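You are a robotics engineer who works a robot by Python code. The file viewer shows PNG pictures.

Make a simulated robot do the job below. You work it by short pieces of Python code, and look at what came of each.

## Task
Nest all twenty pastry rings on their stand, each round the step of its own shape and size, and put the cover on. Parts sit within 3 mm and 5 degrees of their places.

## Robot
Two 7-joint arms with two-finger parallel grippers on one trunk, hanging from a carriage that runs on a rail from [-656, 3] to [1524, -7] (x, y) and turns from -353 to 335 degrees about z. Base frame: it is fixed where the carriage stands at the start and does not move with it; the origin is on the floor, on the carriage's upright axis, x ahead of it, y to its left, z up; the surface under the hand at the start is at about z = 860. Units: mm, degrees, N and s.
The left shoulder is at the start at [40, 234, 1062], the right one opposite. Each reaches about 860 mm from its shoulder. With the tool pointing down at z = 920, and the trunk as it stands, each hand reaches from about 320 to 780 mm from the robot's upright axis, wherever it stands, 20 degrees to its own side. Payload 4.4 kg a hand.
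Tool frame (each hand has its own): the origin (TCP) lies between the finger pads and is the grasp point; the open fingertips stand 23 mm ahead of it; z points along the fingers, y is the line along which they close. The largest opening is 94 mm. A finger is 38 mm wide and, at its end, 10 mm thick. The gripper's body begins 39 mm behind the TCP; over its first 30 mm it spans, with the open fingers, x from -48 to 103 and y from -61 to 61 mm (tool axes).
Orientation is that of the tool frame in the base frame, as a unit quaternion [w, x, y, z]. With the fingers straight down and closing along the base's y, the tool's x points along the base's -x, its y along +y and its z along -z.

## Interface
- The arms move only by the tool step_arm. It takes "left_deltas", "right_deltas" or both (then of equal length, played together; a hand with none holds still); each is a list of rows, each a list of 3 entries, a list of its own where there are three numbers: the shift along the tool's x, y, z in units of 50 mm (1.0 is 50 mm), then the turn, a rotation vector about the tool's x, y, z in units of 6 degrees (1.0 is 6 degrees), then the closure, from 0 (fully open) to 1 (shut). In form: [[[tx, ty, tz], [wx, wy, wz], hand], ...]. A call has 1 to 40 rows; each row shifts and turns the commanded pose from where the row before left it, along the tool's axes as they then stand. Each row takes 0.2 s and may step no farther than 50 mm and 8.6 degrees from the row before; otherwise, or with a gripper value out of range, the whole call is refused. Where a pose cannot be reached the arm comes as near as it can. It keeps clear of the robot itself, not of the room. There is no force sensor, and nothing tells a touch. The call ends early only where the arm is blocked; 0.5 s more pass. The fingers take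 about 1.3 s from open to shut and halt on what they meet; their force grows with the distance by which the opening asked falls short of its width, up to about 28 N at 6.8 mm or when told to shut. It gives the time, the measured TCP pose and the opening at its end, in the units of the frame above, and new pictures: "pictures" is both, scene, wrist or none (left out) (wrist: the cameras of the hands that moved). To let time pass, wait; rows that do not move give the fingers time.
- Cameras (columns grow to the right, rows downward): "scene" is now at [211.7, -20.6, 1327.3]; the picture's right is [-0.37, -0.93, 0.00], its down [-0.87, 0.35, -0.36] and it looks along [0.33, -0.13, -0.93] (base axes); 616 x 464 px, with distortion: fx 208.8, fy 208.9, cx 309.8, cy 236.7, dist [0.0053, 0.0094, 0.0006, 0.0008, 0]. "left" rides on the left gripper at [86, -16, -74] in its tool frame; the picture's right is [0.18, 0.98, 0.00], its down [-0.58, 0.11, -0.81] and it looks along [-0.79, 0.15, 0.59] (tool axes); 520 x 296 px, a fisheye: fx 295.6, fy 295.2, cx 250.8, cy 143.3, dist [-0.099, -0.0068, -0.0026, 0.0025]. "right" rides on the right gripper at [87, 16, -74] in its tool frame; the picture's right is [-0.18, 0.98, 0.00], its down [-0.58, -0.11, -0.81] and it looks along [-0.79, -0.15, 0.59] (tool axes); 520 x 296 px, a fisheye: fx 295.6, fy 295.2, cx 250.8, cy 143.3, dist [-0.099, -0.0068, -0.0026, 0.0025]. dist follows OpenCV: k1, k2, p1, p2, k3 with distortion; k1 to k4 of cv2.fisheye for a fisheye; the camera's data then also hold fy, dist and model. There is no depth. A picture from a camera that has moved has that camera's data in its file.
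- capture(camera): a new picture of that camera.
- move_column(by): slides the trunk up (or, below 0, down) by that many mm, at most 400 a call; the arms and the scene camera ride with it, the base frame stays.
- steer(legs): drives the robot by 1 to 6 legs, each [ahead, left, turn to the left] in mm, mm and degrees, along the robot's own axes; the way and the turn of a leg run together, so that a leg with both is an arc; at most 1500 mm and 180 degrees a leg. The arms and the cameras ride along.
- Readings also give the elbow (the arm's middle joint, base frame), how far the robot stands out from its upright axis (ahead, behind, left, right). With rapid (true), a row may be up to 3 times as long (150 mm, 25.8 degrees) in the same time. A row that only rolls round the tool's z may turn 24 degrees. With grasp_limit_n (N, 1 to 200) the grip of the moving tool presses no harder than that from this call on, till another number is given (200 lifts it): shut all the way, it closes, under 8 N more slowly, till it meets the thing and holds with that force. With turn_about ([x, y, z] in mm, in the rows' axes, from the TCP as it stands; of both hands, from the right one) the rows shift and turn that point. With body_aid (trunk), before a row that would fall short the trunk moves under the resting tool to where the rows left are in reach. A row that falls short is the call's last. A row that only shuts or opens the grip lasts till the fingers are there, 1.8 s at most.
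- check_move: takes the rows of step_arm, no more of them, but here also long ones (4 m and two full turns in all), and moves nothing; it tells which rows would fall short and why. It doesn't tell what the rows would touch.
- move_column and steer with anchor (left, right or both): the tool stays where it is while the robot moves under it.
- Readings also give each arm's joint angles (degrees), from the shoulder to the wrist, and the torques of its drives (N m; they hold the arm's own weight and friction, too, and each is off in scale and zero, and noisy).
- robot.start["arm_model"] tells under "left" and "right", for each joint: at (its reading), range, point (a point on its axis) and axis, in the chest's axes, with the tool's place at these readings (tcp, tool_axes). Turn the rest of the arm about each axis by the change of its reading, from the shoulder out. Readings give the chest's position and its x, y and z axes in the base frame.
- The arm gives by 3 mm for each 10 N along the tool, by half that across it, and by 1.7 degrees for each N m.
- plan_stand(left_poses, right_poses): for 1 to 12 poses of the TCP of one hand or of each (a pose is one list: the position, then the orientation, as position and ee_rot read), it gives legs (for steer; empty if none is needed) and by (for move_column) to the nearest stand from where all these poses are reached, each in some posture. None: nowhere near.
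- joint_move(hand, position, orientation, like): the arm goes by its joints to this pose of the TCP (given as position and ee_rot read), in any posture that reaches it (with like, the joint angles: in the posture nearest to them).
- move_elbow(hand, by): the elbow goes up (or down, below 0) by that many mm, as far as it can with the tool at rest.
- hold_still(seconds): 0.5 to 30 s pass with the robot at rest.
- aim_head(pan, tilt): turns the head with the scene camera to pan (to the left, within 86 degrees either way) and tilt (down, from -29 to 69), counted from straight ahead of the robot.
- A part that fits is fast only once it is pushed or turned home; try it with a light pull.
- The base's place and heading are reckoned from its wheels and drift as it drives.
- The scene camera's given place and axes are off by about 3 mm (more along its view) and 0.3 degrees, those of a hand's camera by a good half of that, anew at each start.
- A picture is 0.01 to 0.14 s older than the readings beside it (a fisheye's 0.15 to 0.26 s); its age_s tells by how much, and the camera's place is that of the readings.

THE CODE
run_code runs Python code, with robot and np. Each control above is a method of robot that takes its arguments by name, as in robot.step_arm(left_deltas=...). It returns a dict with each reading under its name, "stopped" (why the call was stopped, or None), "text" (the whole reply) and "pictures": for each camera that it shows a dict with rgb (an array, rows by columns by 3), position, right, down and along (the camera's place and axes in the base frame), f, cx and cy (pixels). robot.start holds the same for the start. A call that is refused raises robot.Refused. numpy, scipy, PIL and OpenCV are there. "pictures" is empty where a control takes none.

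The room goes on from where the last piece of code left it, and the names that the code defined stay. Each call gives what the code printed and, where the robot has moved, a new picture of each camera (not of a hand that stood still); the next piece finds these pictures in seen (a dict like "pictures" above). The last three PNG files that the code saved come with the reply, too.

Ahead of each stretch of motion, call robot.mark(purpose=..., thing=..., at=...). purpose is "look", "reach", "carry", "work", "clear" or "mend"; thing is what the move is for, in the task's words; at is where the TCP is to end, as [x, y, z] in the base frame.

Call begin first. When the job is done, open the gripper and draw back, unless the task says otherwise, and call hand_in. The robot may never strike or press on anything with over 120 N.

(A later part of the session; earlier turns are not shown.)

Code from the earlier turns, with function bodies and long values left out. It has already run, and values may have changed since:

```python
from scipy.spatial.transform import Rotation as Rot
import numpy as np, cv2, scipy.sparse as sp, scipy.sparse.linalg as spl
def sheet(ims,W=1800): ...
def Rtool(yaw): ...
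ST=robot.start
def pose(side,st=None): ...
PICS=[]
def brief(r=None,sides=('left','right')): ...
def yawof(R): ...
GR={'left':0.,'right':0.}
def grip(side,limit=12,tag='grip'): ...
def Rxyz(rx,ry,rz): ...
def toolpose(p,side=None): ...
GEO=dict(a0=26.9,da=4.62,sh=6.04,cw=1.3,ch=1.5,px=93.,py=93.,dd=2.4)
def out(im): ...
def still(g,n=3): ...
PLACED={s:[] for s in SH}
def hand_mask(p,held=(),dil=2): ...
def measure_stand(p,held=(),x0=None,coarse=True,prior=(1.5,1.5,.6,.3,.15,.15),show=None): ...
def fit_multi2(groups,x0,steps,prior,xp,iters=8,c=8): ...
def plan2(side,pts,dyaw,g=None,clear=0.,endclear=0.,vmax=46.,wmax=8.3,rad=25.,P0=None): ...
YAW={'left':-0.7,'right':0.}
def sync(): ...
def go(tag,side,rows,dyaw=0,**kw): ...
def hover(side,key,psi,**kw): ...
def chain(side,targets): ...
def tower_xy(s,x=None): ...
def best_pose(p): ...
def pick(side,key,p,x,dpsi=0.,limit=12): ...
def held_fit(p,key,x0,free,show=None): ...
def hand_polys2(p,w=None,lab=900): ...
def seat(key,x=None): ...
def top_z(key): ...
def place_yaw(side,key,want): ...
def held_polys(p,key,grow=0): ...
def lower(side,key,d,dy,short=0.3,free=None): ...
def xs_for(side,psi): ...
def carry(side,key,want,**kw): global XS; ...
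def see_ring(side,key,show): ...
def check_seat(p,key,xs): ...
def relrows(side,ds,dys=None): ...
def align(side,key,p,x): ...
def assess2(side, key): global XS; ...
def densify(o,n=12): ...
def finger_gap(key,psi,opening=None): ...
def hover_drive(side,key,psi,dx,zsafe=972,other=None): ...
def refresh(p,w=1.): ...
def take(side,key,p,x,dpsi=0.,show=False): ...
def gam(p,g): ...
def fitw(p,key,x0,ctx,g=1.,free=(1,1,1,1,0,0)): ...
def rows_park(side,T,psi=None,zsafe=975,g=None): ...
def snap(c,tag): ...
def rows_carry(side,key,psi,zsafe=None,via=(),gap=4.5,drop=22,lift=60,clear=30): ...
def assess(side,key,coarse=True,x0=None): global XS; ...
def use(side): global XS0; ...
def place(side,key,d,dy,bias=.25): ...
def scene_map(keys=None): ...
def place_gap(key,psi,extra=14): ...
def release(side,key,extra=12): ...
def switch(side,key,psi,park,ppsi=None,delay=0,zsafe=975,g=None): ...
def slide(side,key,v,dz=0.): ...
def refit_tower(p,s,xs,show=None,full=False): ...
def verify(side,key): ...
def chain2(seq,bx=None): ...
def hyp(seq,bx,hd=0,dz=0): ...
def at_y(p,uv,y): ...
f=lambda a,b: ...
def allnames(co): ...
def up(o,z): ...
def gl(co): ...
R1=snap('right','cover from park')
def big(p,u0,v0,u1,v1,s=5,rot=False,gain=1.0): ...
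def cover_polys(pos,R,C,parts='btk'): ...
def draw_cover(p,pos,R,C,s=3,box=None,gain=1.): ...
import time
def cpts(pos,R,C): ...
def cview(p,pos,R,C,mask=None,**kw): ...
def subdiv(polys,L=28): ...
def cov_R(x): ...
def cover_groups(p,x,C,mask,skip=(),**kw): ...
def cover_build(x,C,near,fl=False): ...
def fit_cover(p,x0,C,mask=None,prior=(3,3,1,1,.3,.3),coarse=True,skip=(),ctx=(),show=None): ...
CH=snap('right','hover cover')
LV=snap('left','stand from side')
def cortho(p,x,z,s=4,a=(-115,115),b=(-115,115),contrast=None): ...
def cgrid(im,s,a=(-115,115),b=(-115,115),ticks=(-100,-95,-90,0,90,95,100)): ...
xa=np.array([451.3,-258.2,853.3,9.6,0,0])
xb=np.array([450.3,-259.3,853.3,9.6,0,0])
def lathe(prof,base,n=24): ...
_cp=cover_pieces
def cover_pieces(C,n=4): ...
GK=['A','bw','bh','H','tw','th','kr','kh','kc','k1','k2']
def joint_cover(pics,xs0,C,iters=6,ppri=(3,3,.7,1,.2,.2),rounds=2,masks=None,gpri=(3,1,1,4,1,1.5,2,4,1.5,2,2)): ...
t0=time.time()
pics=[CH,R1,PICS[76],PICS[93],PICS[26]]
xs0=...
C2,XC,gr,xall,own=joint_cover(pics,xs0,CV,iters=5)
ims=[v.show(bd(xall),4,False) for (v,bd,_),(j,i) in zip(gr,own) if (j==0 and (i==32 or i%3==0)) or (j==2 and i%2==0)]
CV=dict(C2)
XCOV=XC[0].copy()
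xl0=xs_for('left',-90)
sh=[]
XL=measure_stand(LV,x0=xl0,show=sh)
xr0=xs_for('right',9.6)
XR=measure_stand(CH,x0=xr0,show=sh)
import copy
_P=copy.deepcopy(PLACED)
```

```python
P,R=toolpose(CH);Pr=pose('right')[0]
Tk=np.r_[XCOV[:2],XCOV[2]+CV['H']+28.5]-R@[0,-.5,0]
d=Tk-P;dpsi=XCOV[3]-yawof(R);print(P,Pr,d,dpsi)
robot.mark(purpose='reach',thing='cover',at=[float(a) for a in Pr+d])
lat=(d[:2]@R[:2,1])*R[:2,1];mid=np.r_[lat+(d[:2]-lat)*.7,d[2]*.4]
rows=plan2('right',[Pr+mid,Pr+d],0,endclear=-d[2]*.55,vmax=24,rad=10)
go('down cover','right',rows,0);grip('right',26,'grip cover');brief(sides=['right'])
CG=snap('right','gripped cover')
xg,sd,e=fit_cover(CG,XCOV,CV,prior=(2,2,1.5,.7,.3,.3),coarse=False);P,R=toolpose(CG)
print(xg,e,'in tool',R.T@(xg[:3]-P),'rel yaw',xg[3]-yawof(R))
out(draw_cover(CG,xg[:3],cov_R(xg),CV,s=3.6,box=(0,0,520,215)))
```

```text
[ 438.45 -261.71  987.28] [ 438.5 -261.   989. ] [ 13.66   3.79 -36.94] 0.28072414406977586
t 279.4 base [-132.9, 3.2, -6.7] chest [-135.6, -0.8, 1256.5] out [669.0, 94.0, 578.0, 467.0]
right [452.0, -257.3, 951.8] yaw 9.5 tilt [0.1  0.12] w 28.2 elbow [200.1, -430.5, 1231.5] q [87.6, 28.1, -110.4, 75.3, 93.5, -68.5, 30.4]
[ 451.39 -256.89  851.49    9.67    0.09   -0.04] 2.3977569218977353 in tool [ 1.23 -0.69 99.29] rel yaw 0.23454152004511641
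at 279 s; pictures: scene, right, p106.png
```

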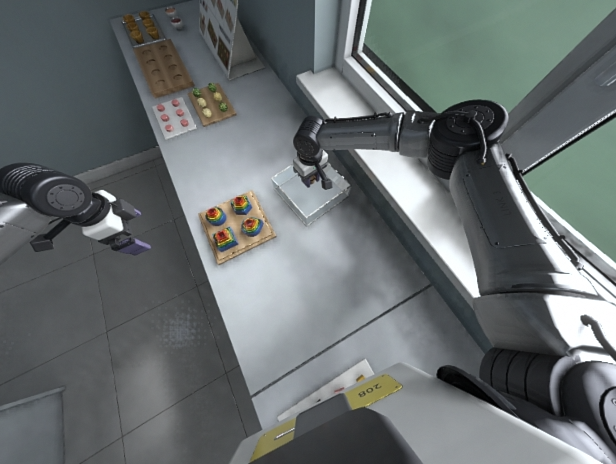

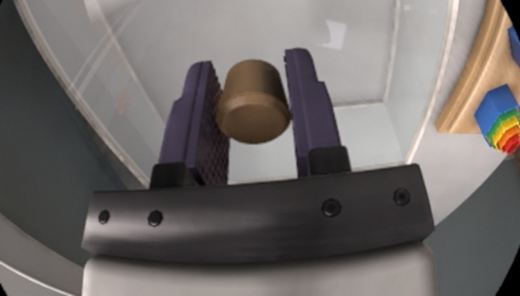

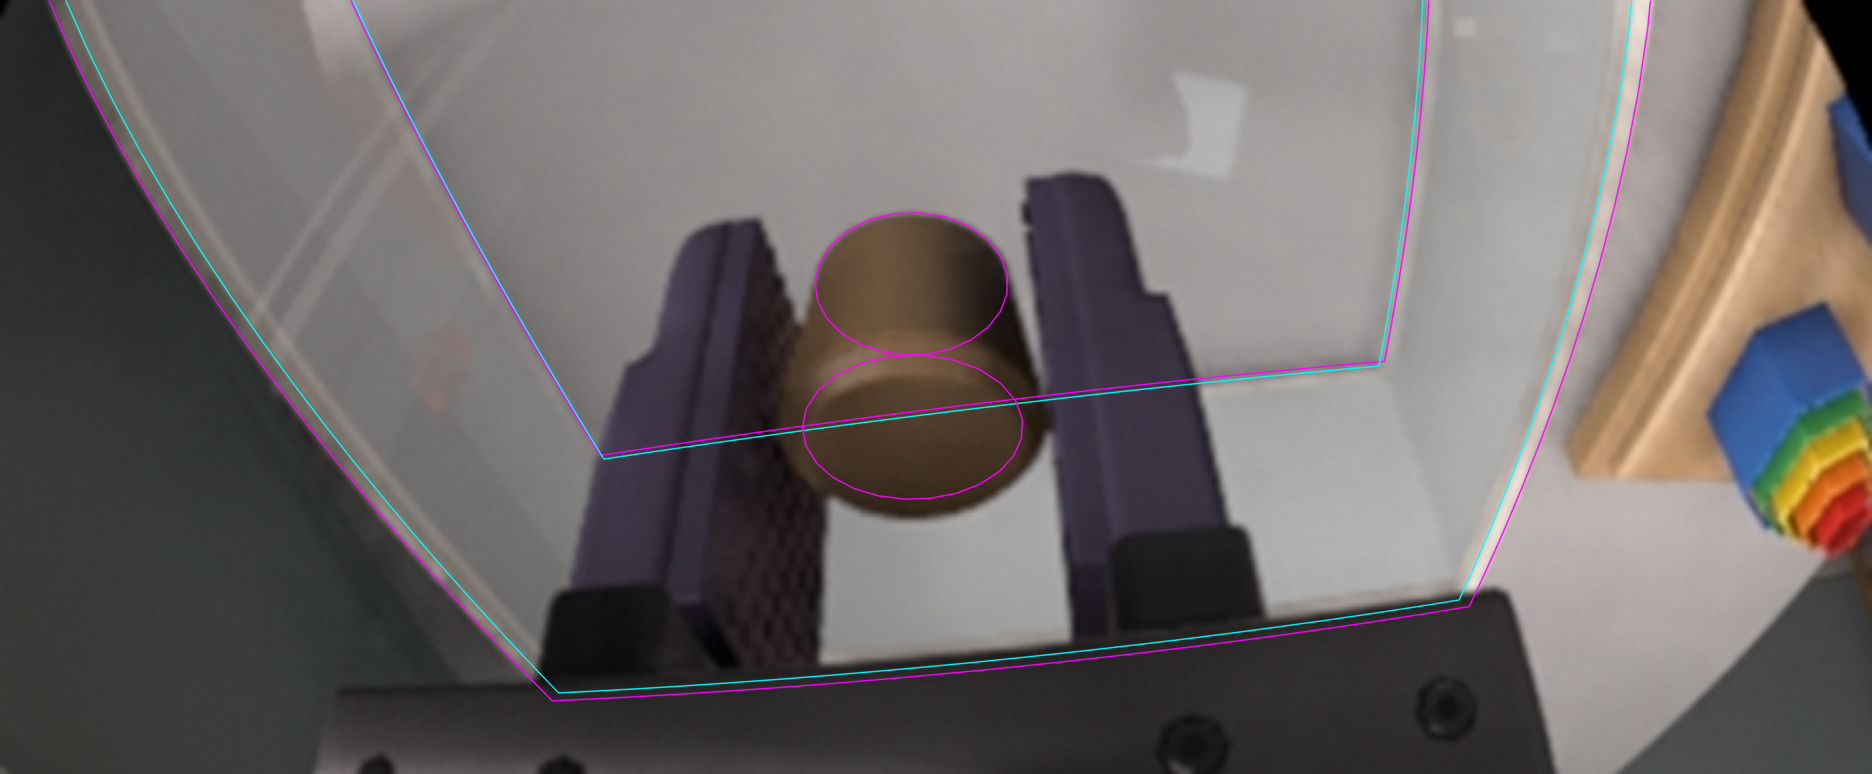

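```python
HC=dict(t=R.T@(xg[:3]-P),ry=xg[3]-yawof(R))
XS=xs_for('right',-0.8);XS[:2]=(XS[:2]+XR[:2])/2;print(XS)
psi=XS[3]-HC['ry'];Pr=pose('right')[0]
T=np.r_[XS[:2]-(Rtool(psi)@HC['t'])[:2],XS[2]+12+HC['t'][2]+1.0]
robot.mark(purpose='carry',thing='cover',at=[float(T[0]),float(T[1]),float(XS[2]-GEO['t2']+HC['t'][2])])
rows=plan2('right',[[Pr[0],Pr[1]+3,Pr[2]+35],[Pr[0]+1,Pr[1]+20,1050],[T[0],T[1],1050],T],psi-YAW['right'],clear=30,endclear=80,rad=36,vmax=38)+still(GR['right'],3)
print(len(rows),T,psi)
go('carry cover','right',rows,psi-YAW['right']);brief(sides=['right'])
CO=snap('right','cover over stand');LO=snap('left','cover over stand')
out(np.vstack([cv2.resize(CO['rgb'][:215],None,fx=3.6,fy=3.6,interpolation=cv2.INTER_CUBIC),cv2.resize(LO['rgb'][:190,100:400],None,fx=6.24,fy=6.24,interpolation=cv2.INTER_CUBIC)[:1100]]))
```

```text
[457.31  33.03 875.01  -0.6    0.     0.  ]
16 [458.55  33.71 987.3 ] -0.8345415200451164
t 282.7 base [-133.0, 3.2, -6.7] chest [-135.3, 0.9, 1260.8] out [636.0, 94.0, 576.0, 299.0]
right [457.3, 34.5, 988.9] yaw -0.7 tilt [0.23 0.23] w 28.1 elbow [253.3, -204.3, 1238.1] q [87.7, -7.3, -108.5, 55.2, 98.7, -73.5, 55.3]
at 283 s; pictures: scene, right, p107.png
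```

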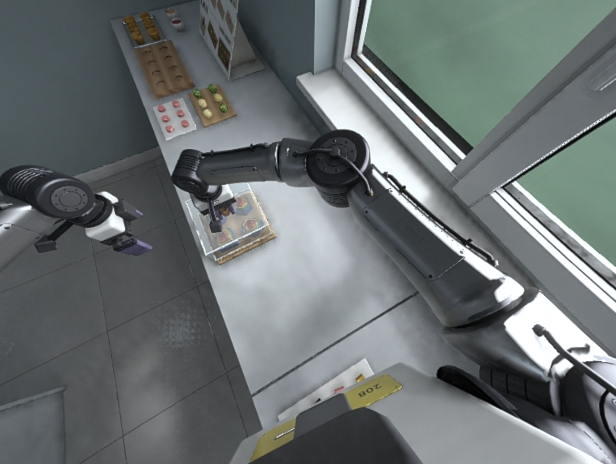

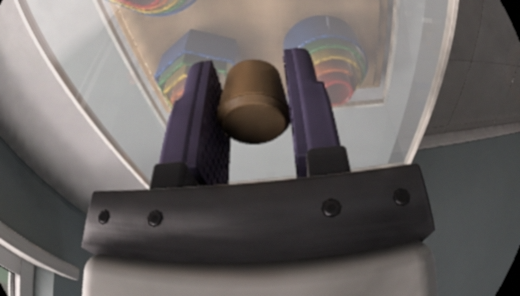

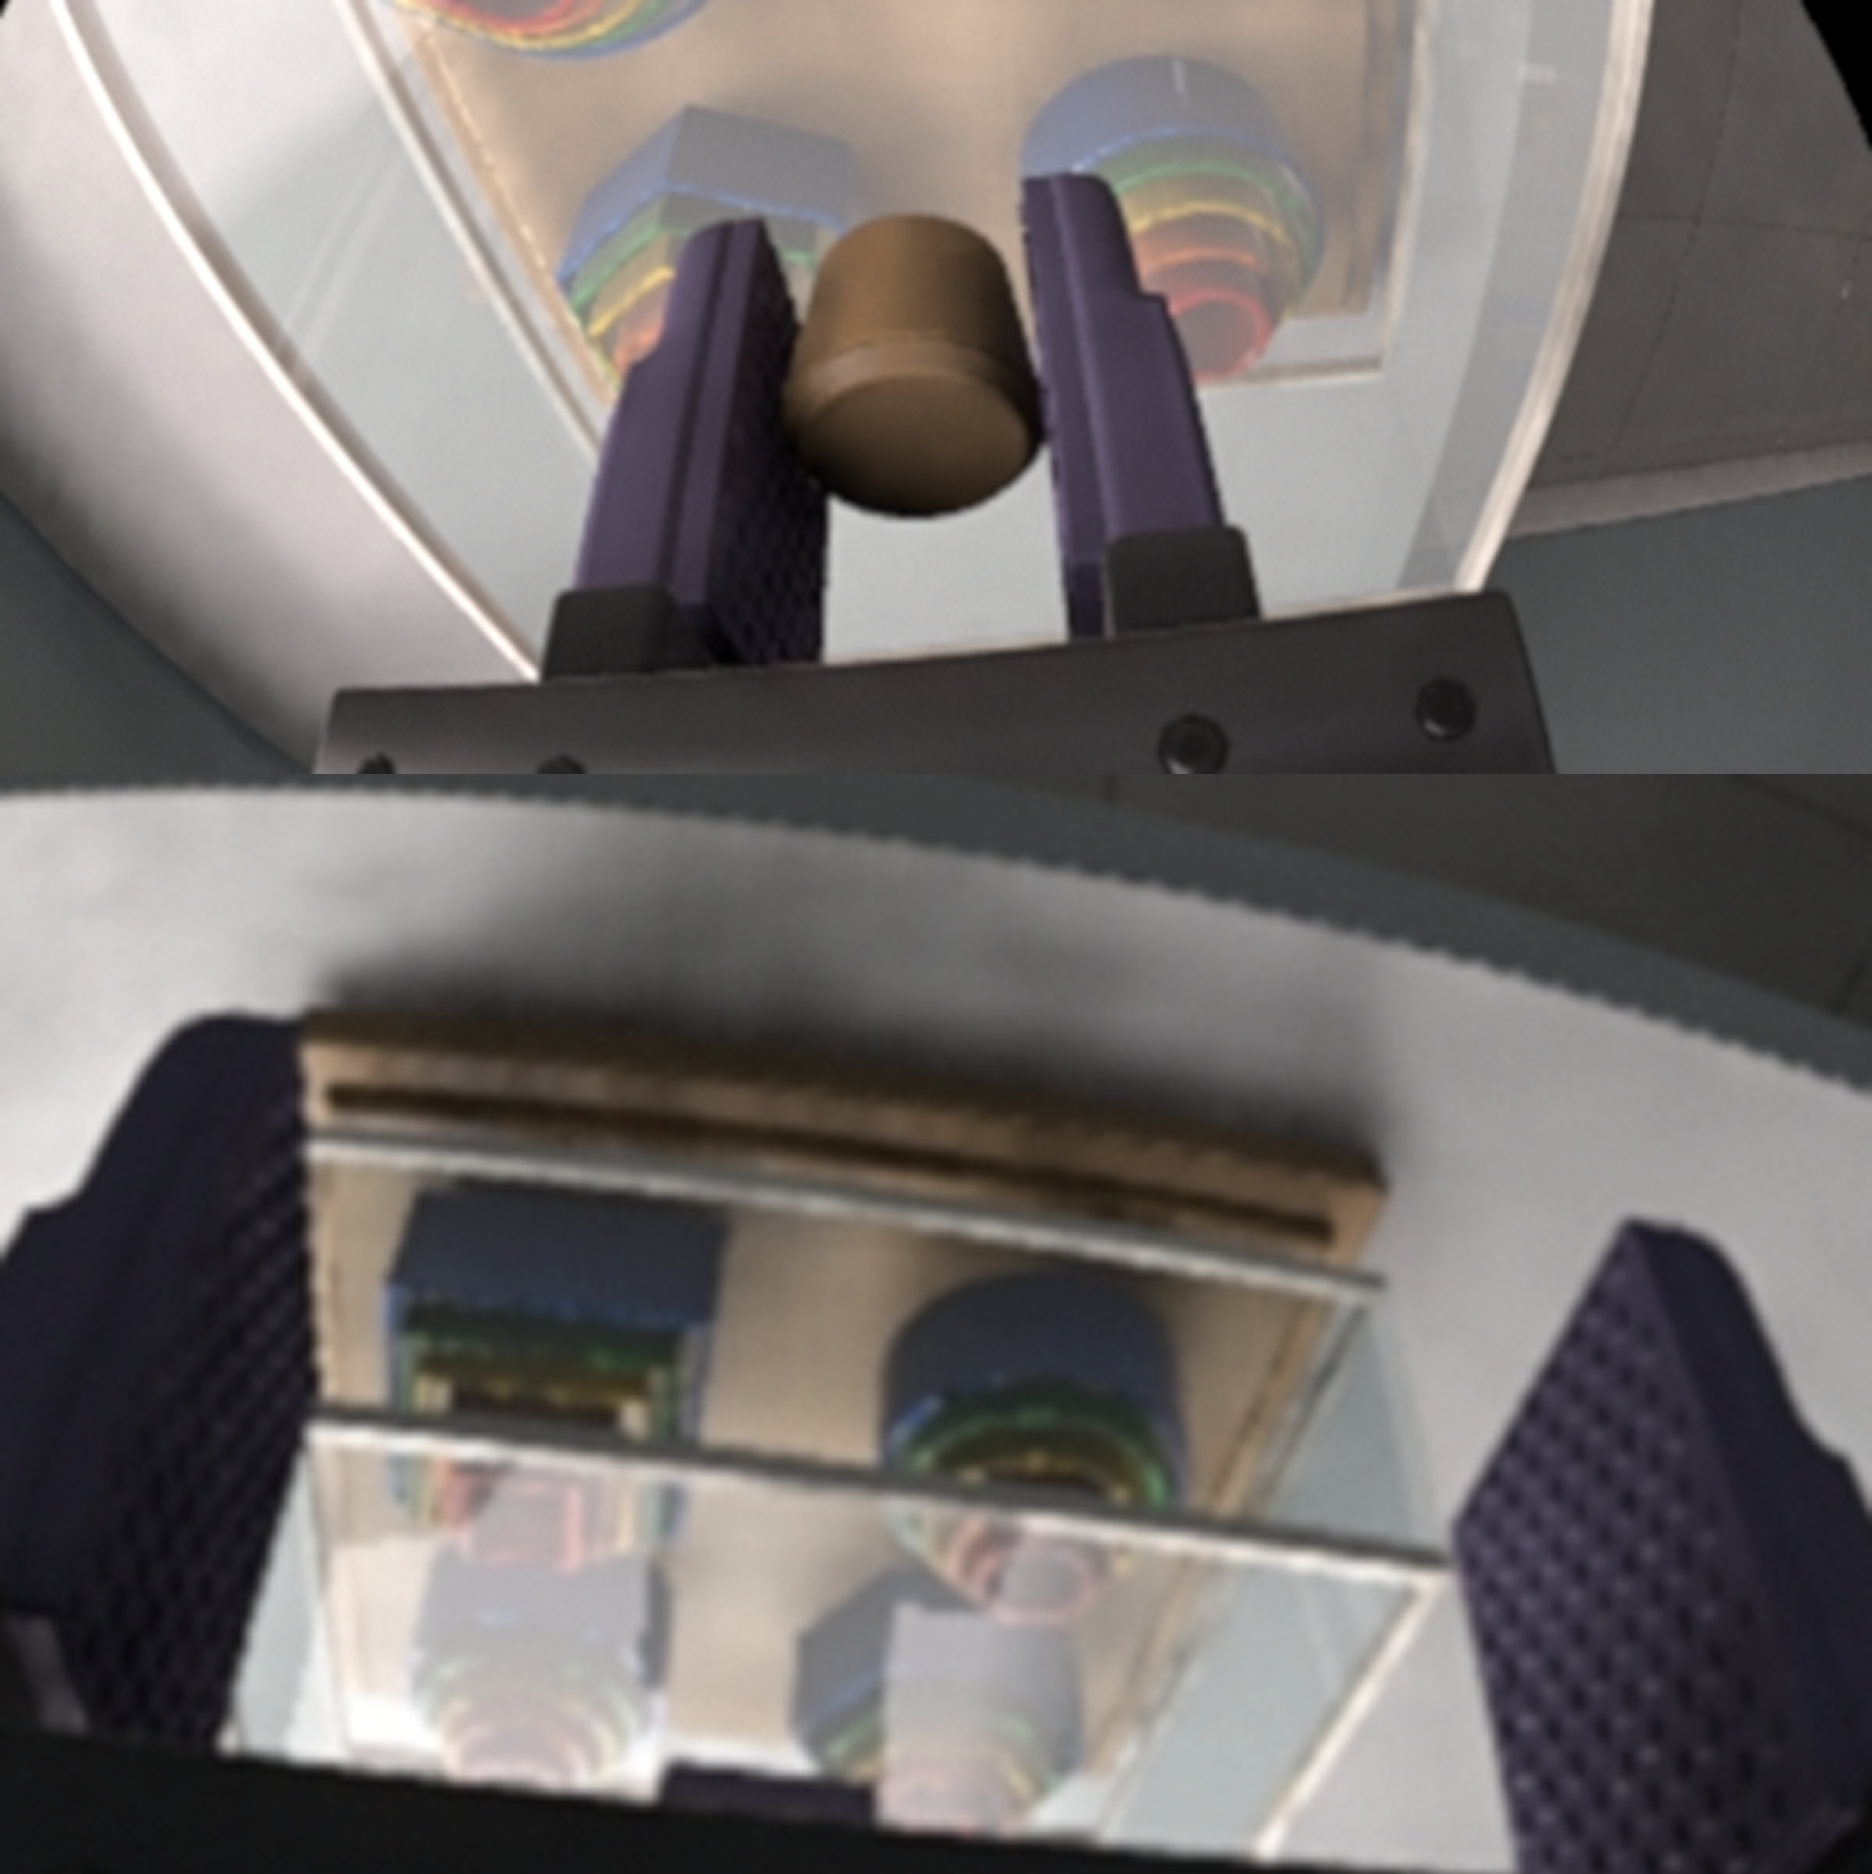

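```python
def cover_all(x,C,grow=0):
    C=dict(C);C['A']+=grow;C['bw']+=2*grow;C['tw']+=2*grow
    R=cov_R(x);return [(q@R.T+x[:3],l) for c,Q,e in cover_pieces(C,8) for q,l in Q]
def rel_cover(xc,xs):
    Rs=Rxyz(xs[4],xs[5],xs[3]);Rr=Rs.T@cov_R(xc)
    return np.r_[Rs.T@(xc[:3]-xs[:3])+[0,0,GEO['t2']],np.degrees(Rot.from_matrix(Rr).as_rotvec())[[2,0,1]]]
def meas_both(p,xc0,xs0,show=None,cpri=(2,2,1.5,.8,.5,.8),coarse=False,skip=(),spri=(1.5,1.5,.8,.3,.15,.15)):
    xc,sd,e=fit_cover(p,xc0,CV,prior=cpri,coarse=coarse,skip=skip,show=show);print(' cover',xc,'sd',sd,'e %.2f'%e)
    xs=measure_stand(p,cover_all(xc,CV,.3),x0=xs0,show=show,prior=spri)
    print(' cover rel. to its seat [x y z yaw rx ry]',rel_cover(xc,xs));return xc,xs
P,R=toolpose(CO);xc0=np.r_[P+R@HC['t'],yawof(R)+HC['ry'],.1,0];sh=[]
xcr,xsr=meas_both(CO,xc0,XS,sh)
print('in tool',R.T@(xcr[:3]-P),xcr[3]-yawof(R),HC)
out(sheet(sh,1900)[:1900]);out(draw_cover(CO,xcr[:3],cov_R(xcr),CV,s=3.6,box=(0,0,520,215)))
```

```text
cover [456.09  30.97 888.59  -0.35   0.02  -0.35] sd [0.05 0.02 0.02 0.02 0.01 0.02] e 3.42
 stand [456.82  29.02 874.69  -0.68  -0.08   0.11] sd [0.07 0.04 0.09 0.04] e 2.05 coarse [457.37  29.19 874.66  -0.84]
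 cover rel. to its seat [x y z yaw rx ry] [-0.79  1.92 21.84  0.33  0.1  -0.45]
in tool [ 1.4  -0.79 99.1 ] 0.270492441284983 {'t': array([ 1.23, -0.69, 99.29]), 'ry': np.float64(0.23454152004511641)}
at 283 s; pictures: p108.png, p109.png
```

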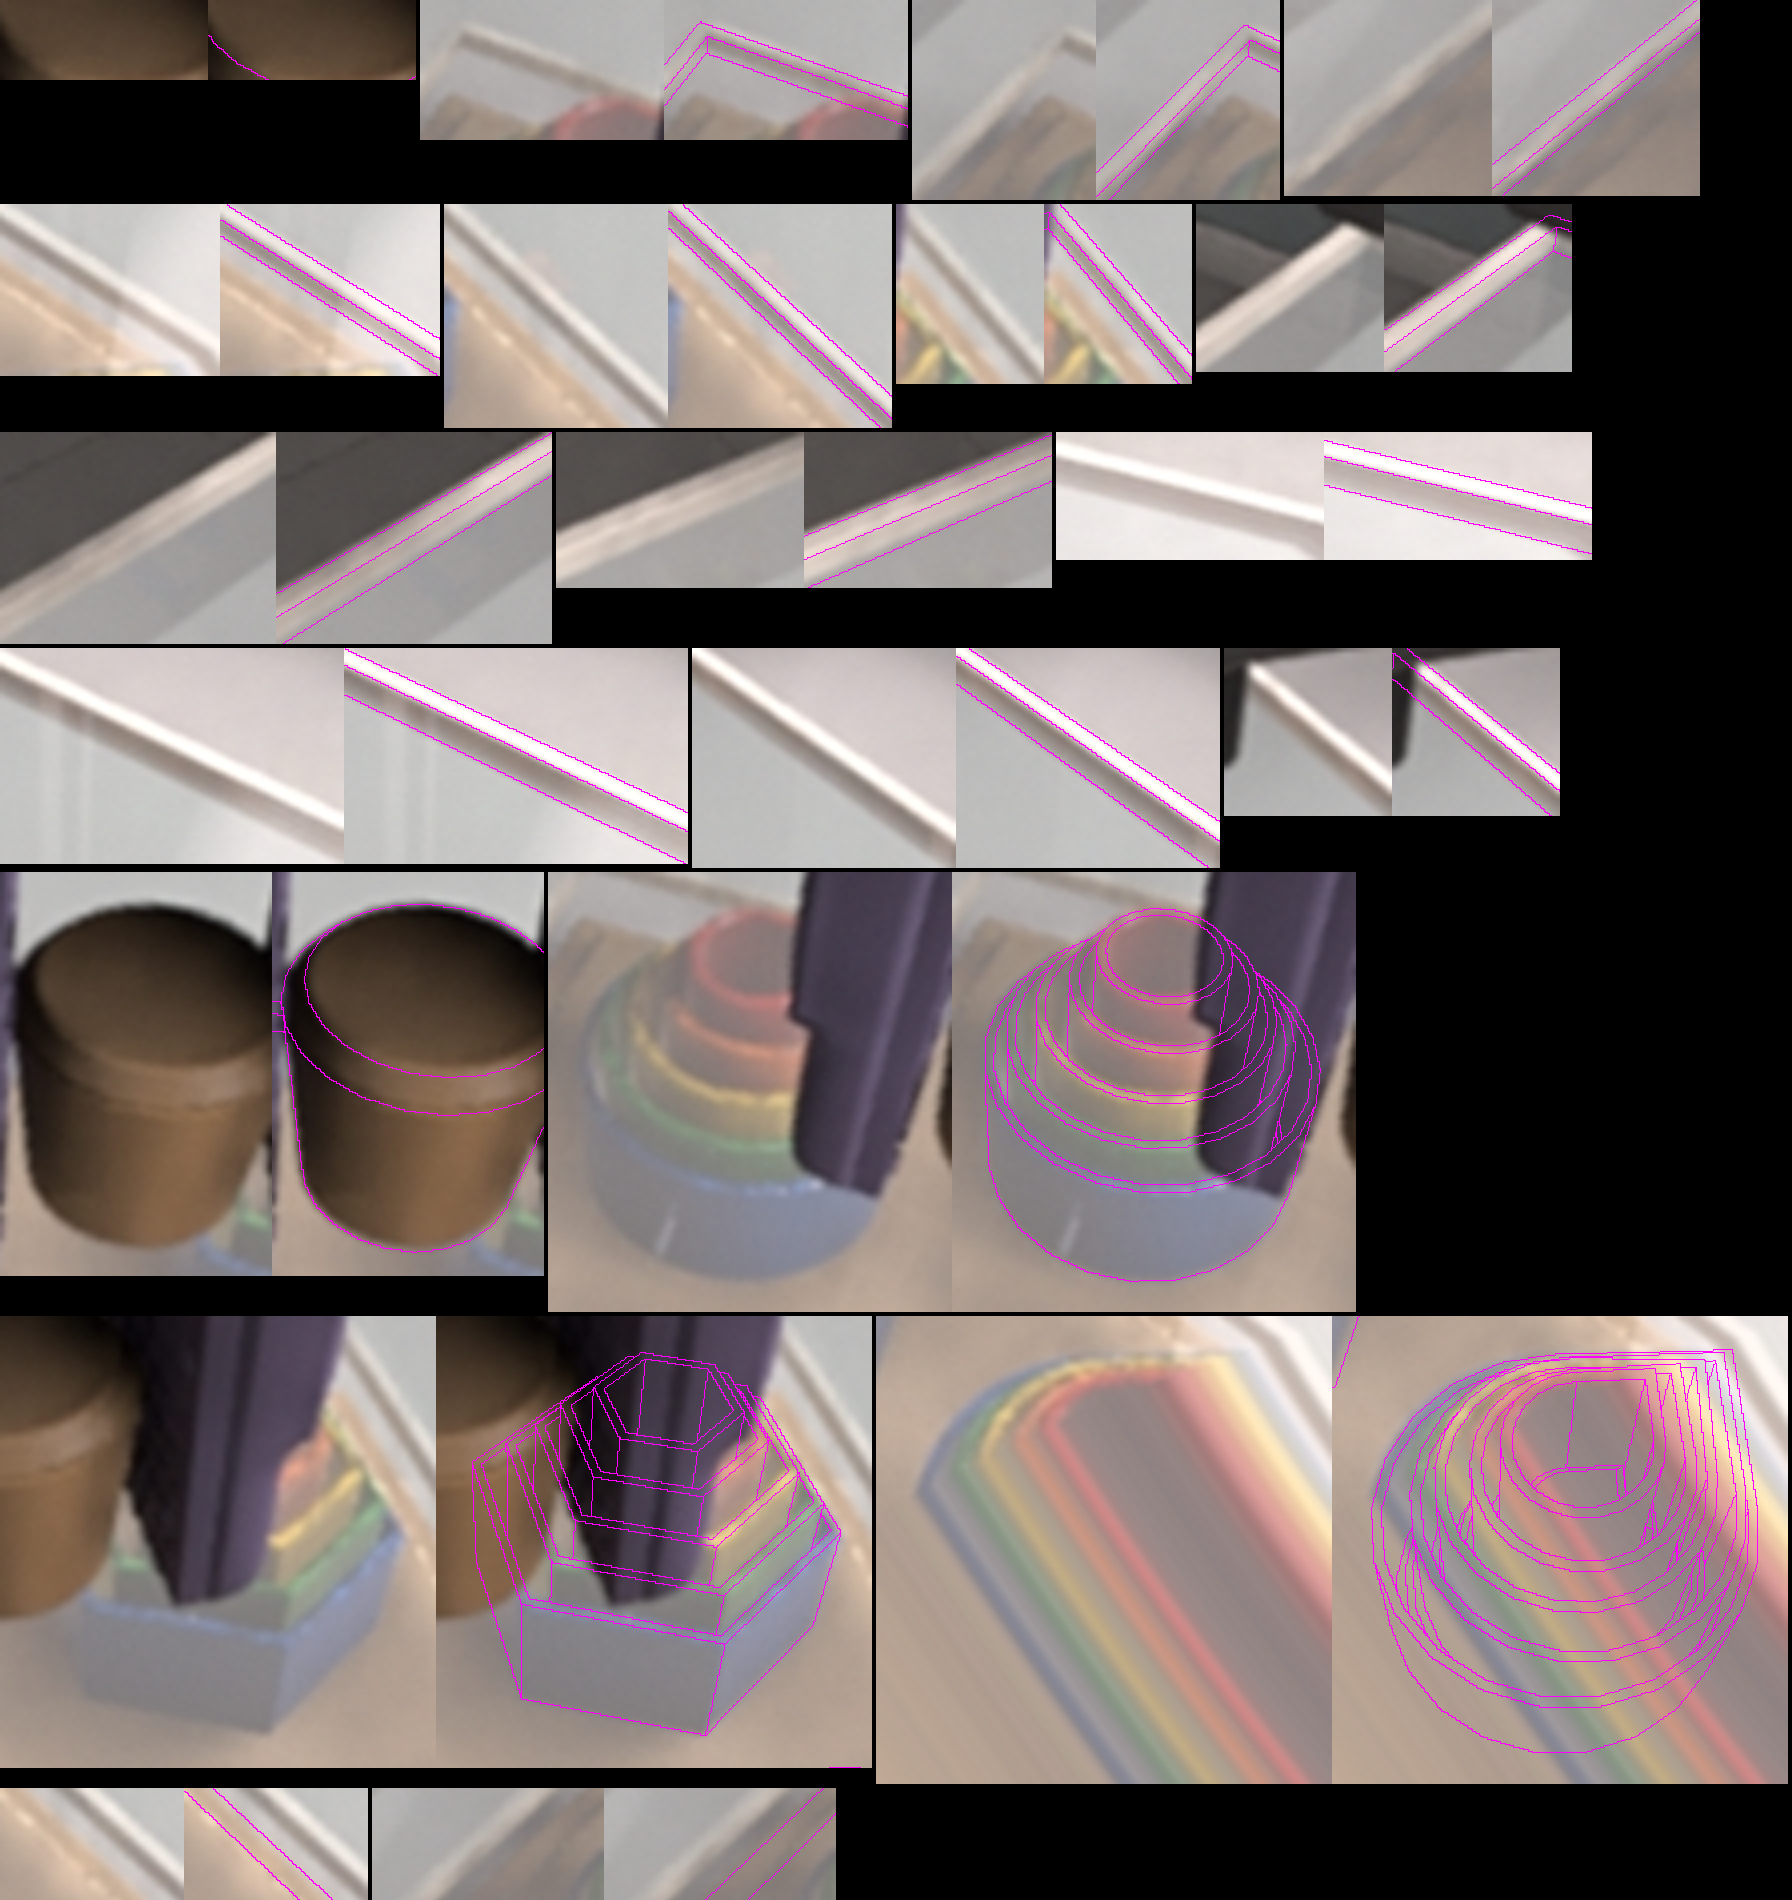

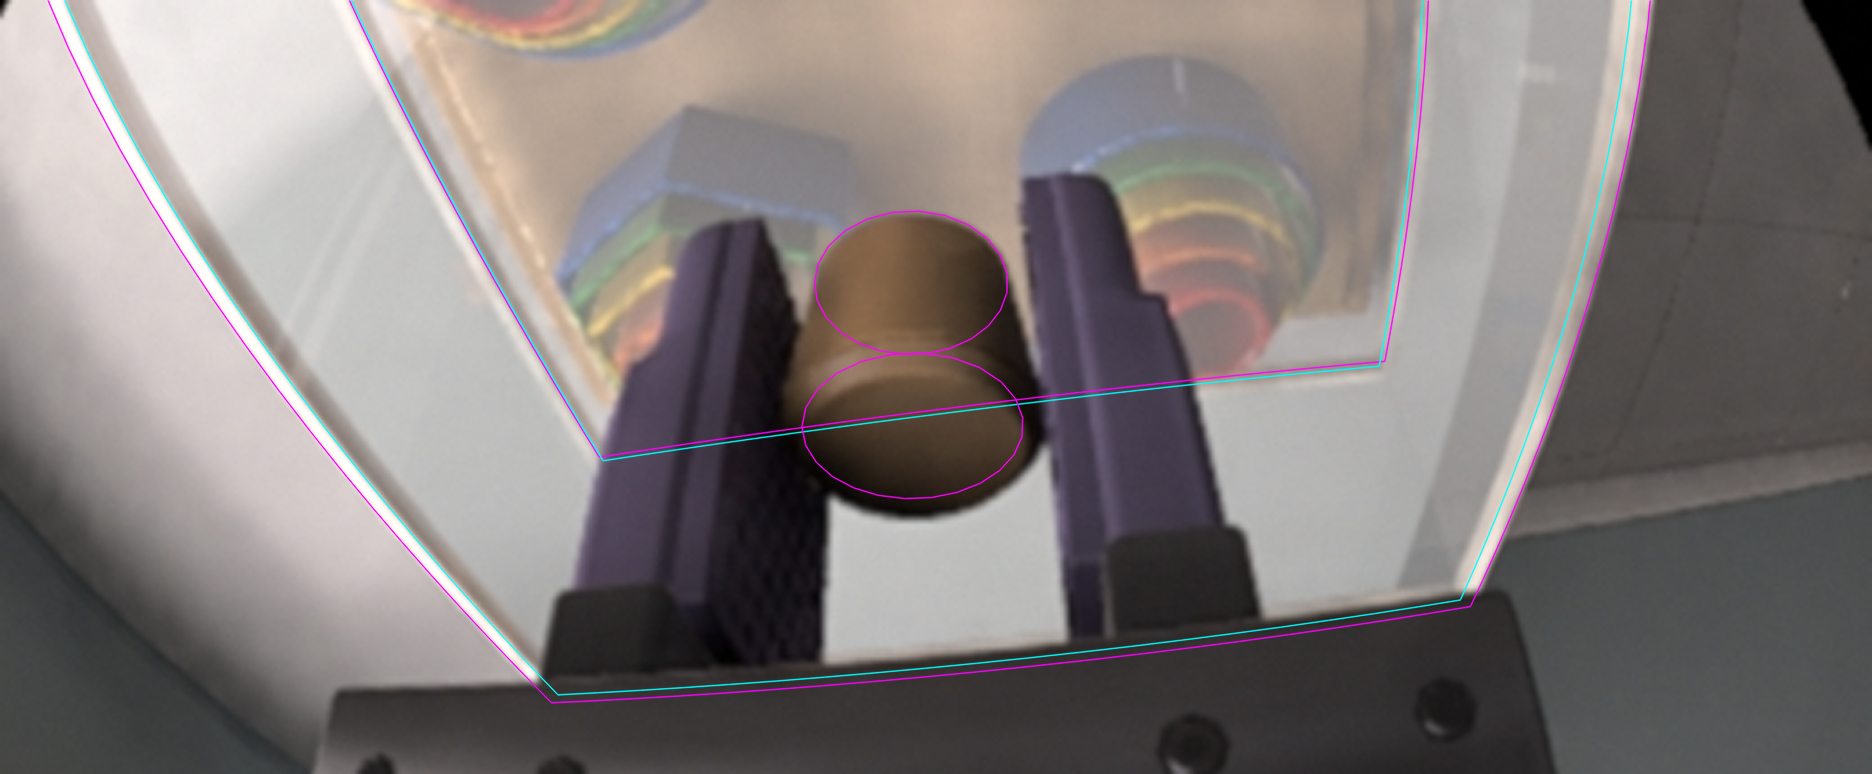

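```python
rr=rel_cover(xcr,xsr);xs0=XL.copy();xs0[:3]+=toolpose(LO)[0]*0
xc0=np.r_[xs0[:3]+rr[:3]-[0,0,GEO['t2']],xs0[3]+rr[3],xs0[4]+rr[4],xs0[5]+rr[5]];sh=[]
print(toolpose(LO)[0]-toolpose(LV)[0])
xcl,xsl=meas_both(LO,xc0,xs0,sh,skip=(32,))
out(sheet(sh,1900)[:1900]);out(draw_cover(LO,xcl[:3],cov_R(xcl),CV,s=6,box=(110,20,400,180)))
```

```text
[-0.42 -0.41 -0.2 ]
 cover [453.16  27.89 889.4   -0.41  -0.37   0.04] sd [0.16 0.16 0.23 0.09 0.05 0.09] e 5.72
 stand [452.87  26.49 874.6   -0.53   0.25   0.29] sd [0.06 0.13 0.14 0.04] e 2.73 coarse [453.14  25.19 874.3   -0.35]
 cover rel. to its seat [x y z yaw rx ry] [ 0.2   1.47 22.75  0.12 -0.61 -0.26]
at 283 s; pictures: p110.png, p111.png
```

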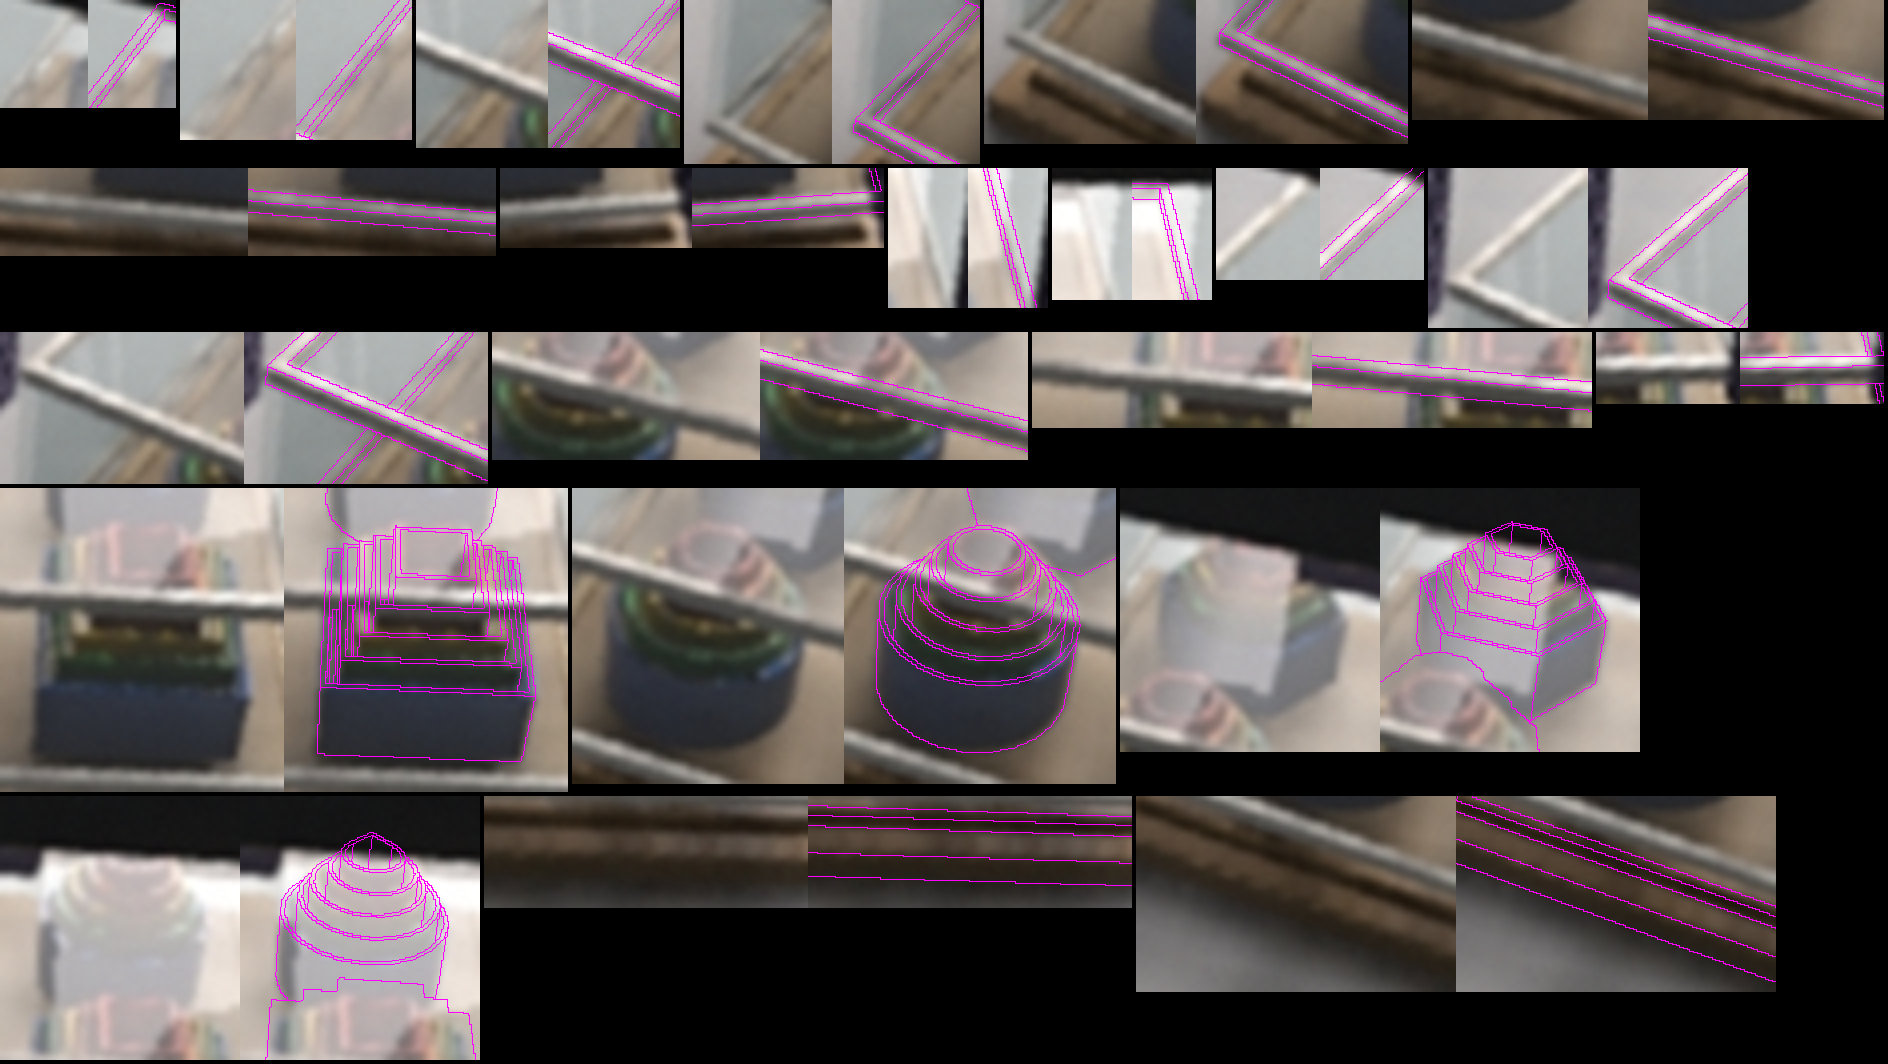

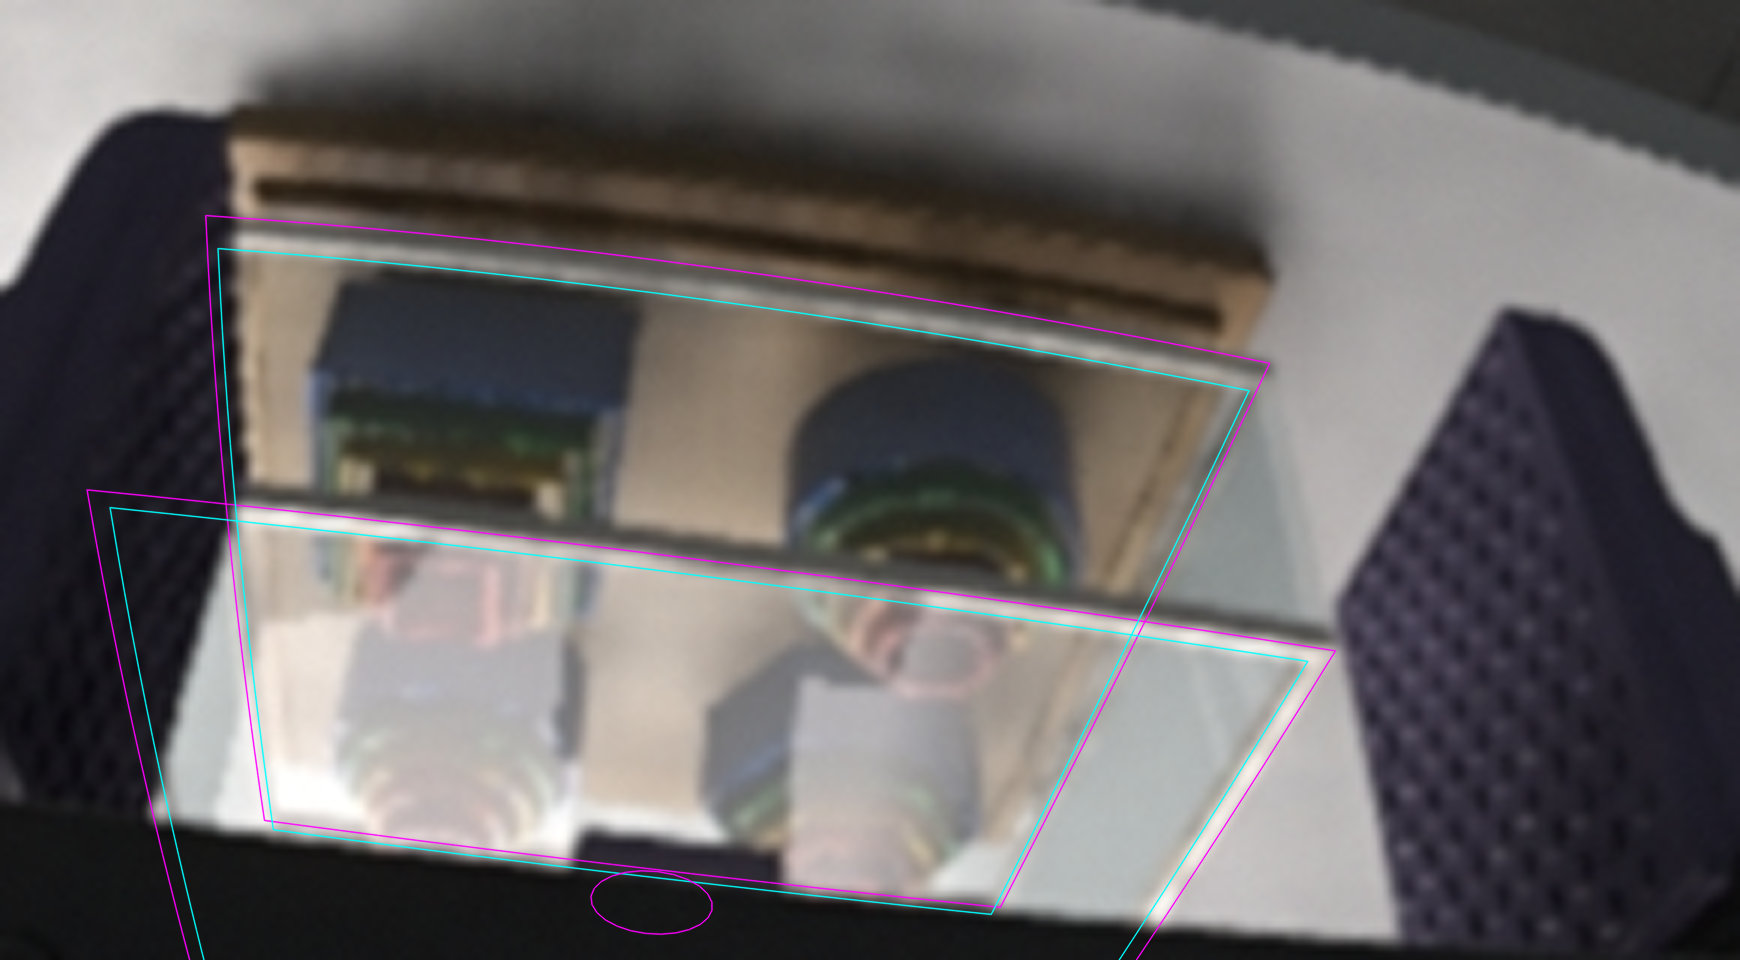

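```python
P0=pose('right')[0];t0=np.array(ST['right_joint torques'])
dz=-22.6
rows=relrows('right',[[.15,-1.3,-2],[.05,-.4,-5],[0,0,-5.5],[0,0,-4.5],[0,0,-3.4],[0,0,dz+20.4]],[-.15,-.05,0,0,0,0])+still(GR['right'],3)
go('lower cover','right',rows,-.2,check=False);print('moved',pose('right')[0]-P0,'torque change',np.array(ST['right_joint torques'])-t0);brief(sides=['right'])
CD=snap('right','cover down');LD=snap('left','cover down')
P,R=toolpose(CD);xc0=np.r_[P+R@HC['t'],yawof(R)+HC['ry'],0,-.2]
xcr,xsr=meas_both(CD,xc0,xsr);print('in tool',R.T@(xcr[:3]-P))
rr=rel_cover(xcr,xsr);xc0=np.r_[xsl[:3]+rr[:3]-[0,0,GEO['t2']],xsl[3]+rr[3],0,0]
xcl,xsl=meas_both(LD,xc0,xsl,skip=(32,))
out(np.vstack([cv2.resize(CD['rgb'][:190],None,fx=3.6,fy=3.6,interpolation=cv2.INTER_CUBIC),cv2.resize(LD['rgb'][15:180,100:400],None,fx=6.24,fy=6.24,interpolation=cv2.INTER_CUBIC)]))
```

```text
moved [  1.2  -2.4 -21.7] torque change [-2.55 -1.12 -2.69  0.   -0.04  0.09 -0.02]
t 284.6 base [-133.0, 3.2, -6.7] chest [-135.0, 0.9, 1260.9] out [637.0, 94.0, 577.0, 299.0]
right [458.5, 32.1, 967.2] yaw -0.7 tilt [0.23 0.11] w 28.1 elbow [247.9, -202.1, 1222.1] q [85.5, -7.7, -109.0, 53.6, 97.4, -72.5, 54.6]
 cover [456.17  30.91 868.29  -0.49  -0.05  -0.17] sd [0.06 0.02 0.02 0.03 0.02 0.03] e 3.66
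 stand [456.98  31.41 874.9   -0.76  -0.01   0.06] sd [0.05 0.04 0.07 0.03] e 1.56 coarse [457.28  31.78 875.08  -1.2 ]
 cover rel. to its seat [x y z yaw rx ry] [-0.79 -0.51  1.33  0.28 -0.04 -0.23]
in tool [ 1.66 -0.75 99.08]
 cover [453.21  27.01 868.38  -0.35  -0.     0.15] sd [0.1  0.16 0.17 0.07 0.04 0.07] e 5.70
 stand [452.91  25.61 873.34  -0.6    0.25   0.23] sd [0.09 0.2  0.21 0.07] e 2.98 coarse [452.84  25.56 873.33  -0.85]
 cover rel. to its seat [x y z yaw rx ry] [ 0.3   1.39  2.99  0.25 -0.25 -0.08]
at 285 s; pictures: scene, right, p112.png
```

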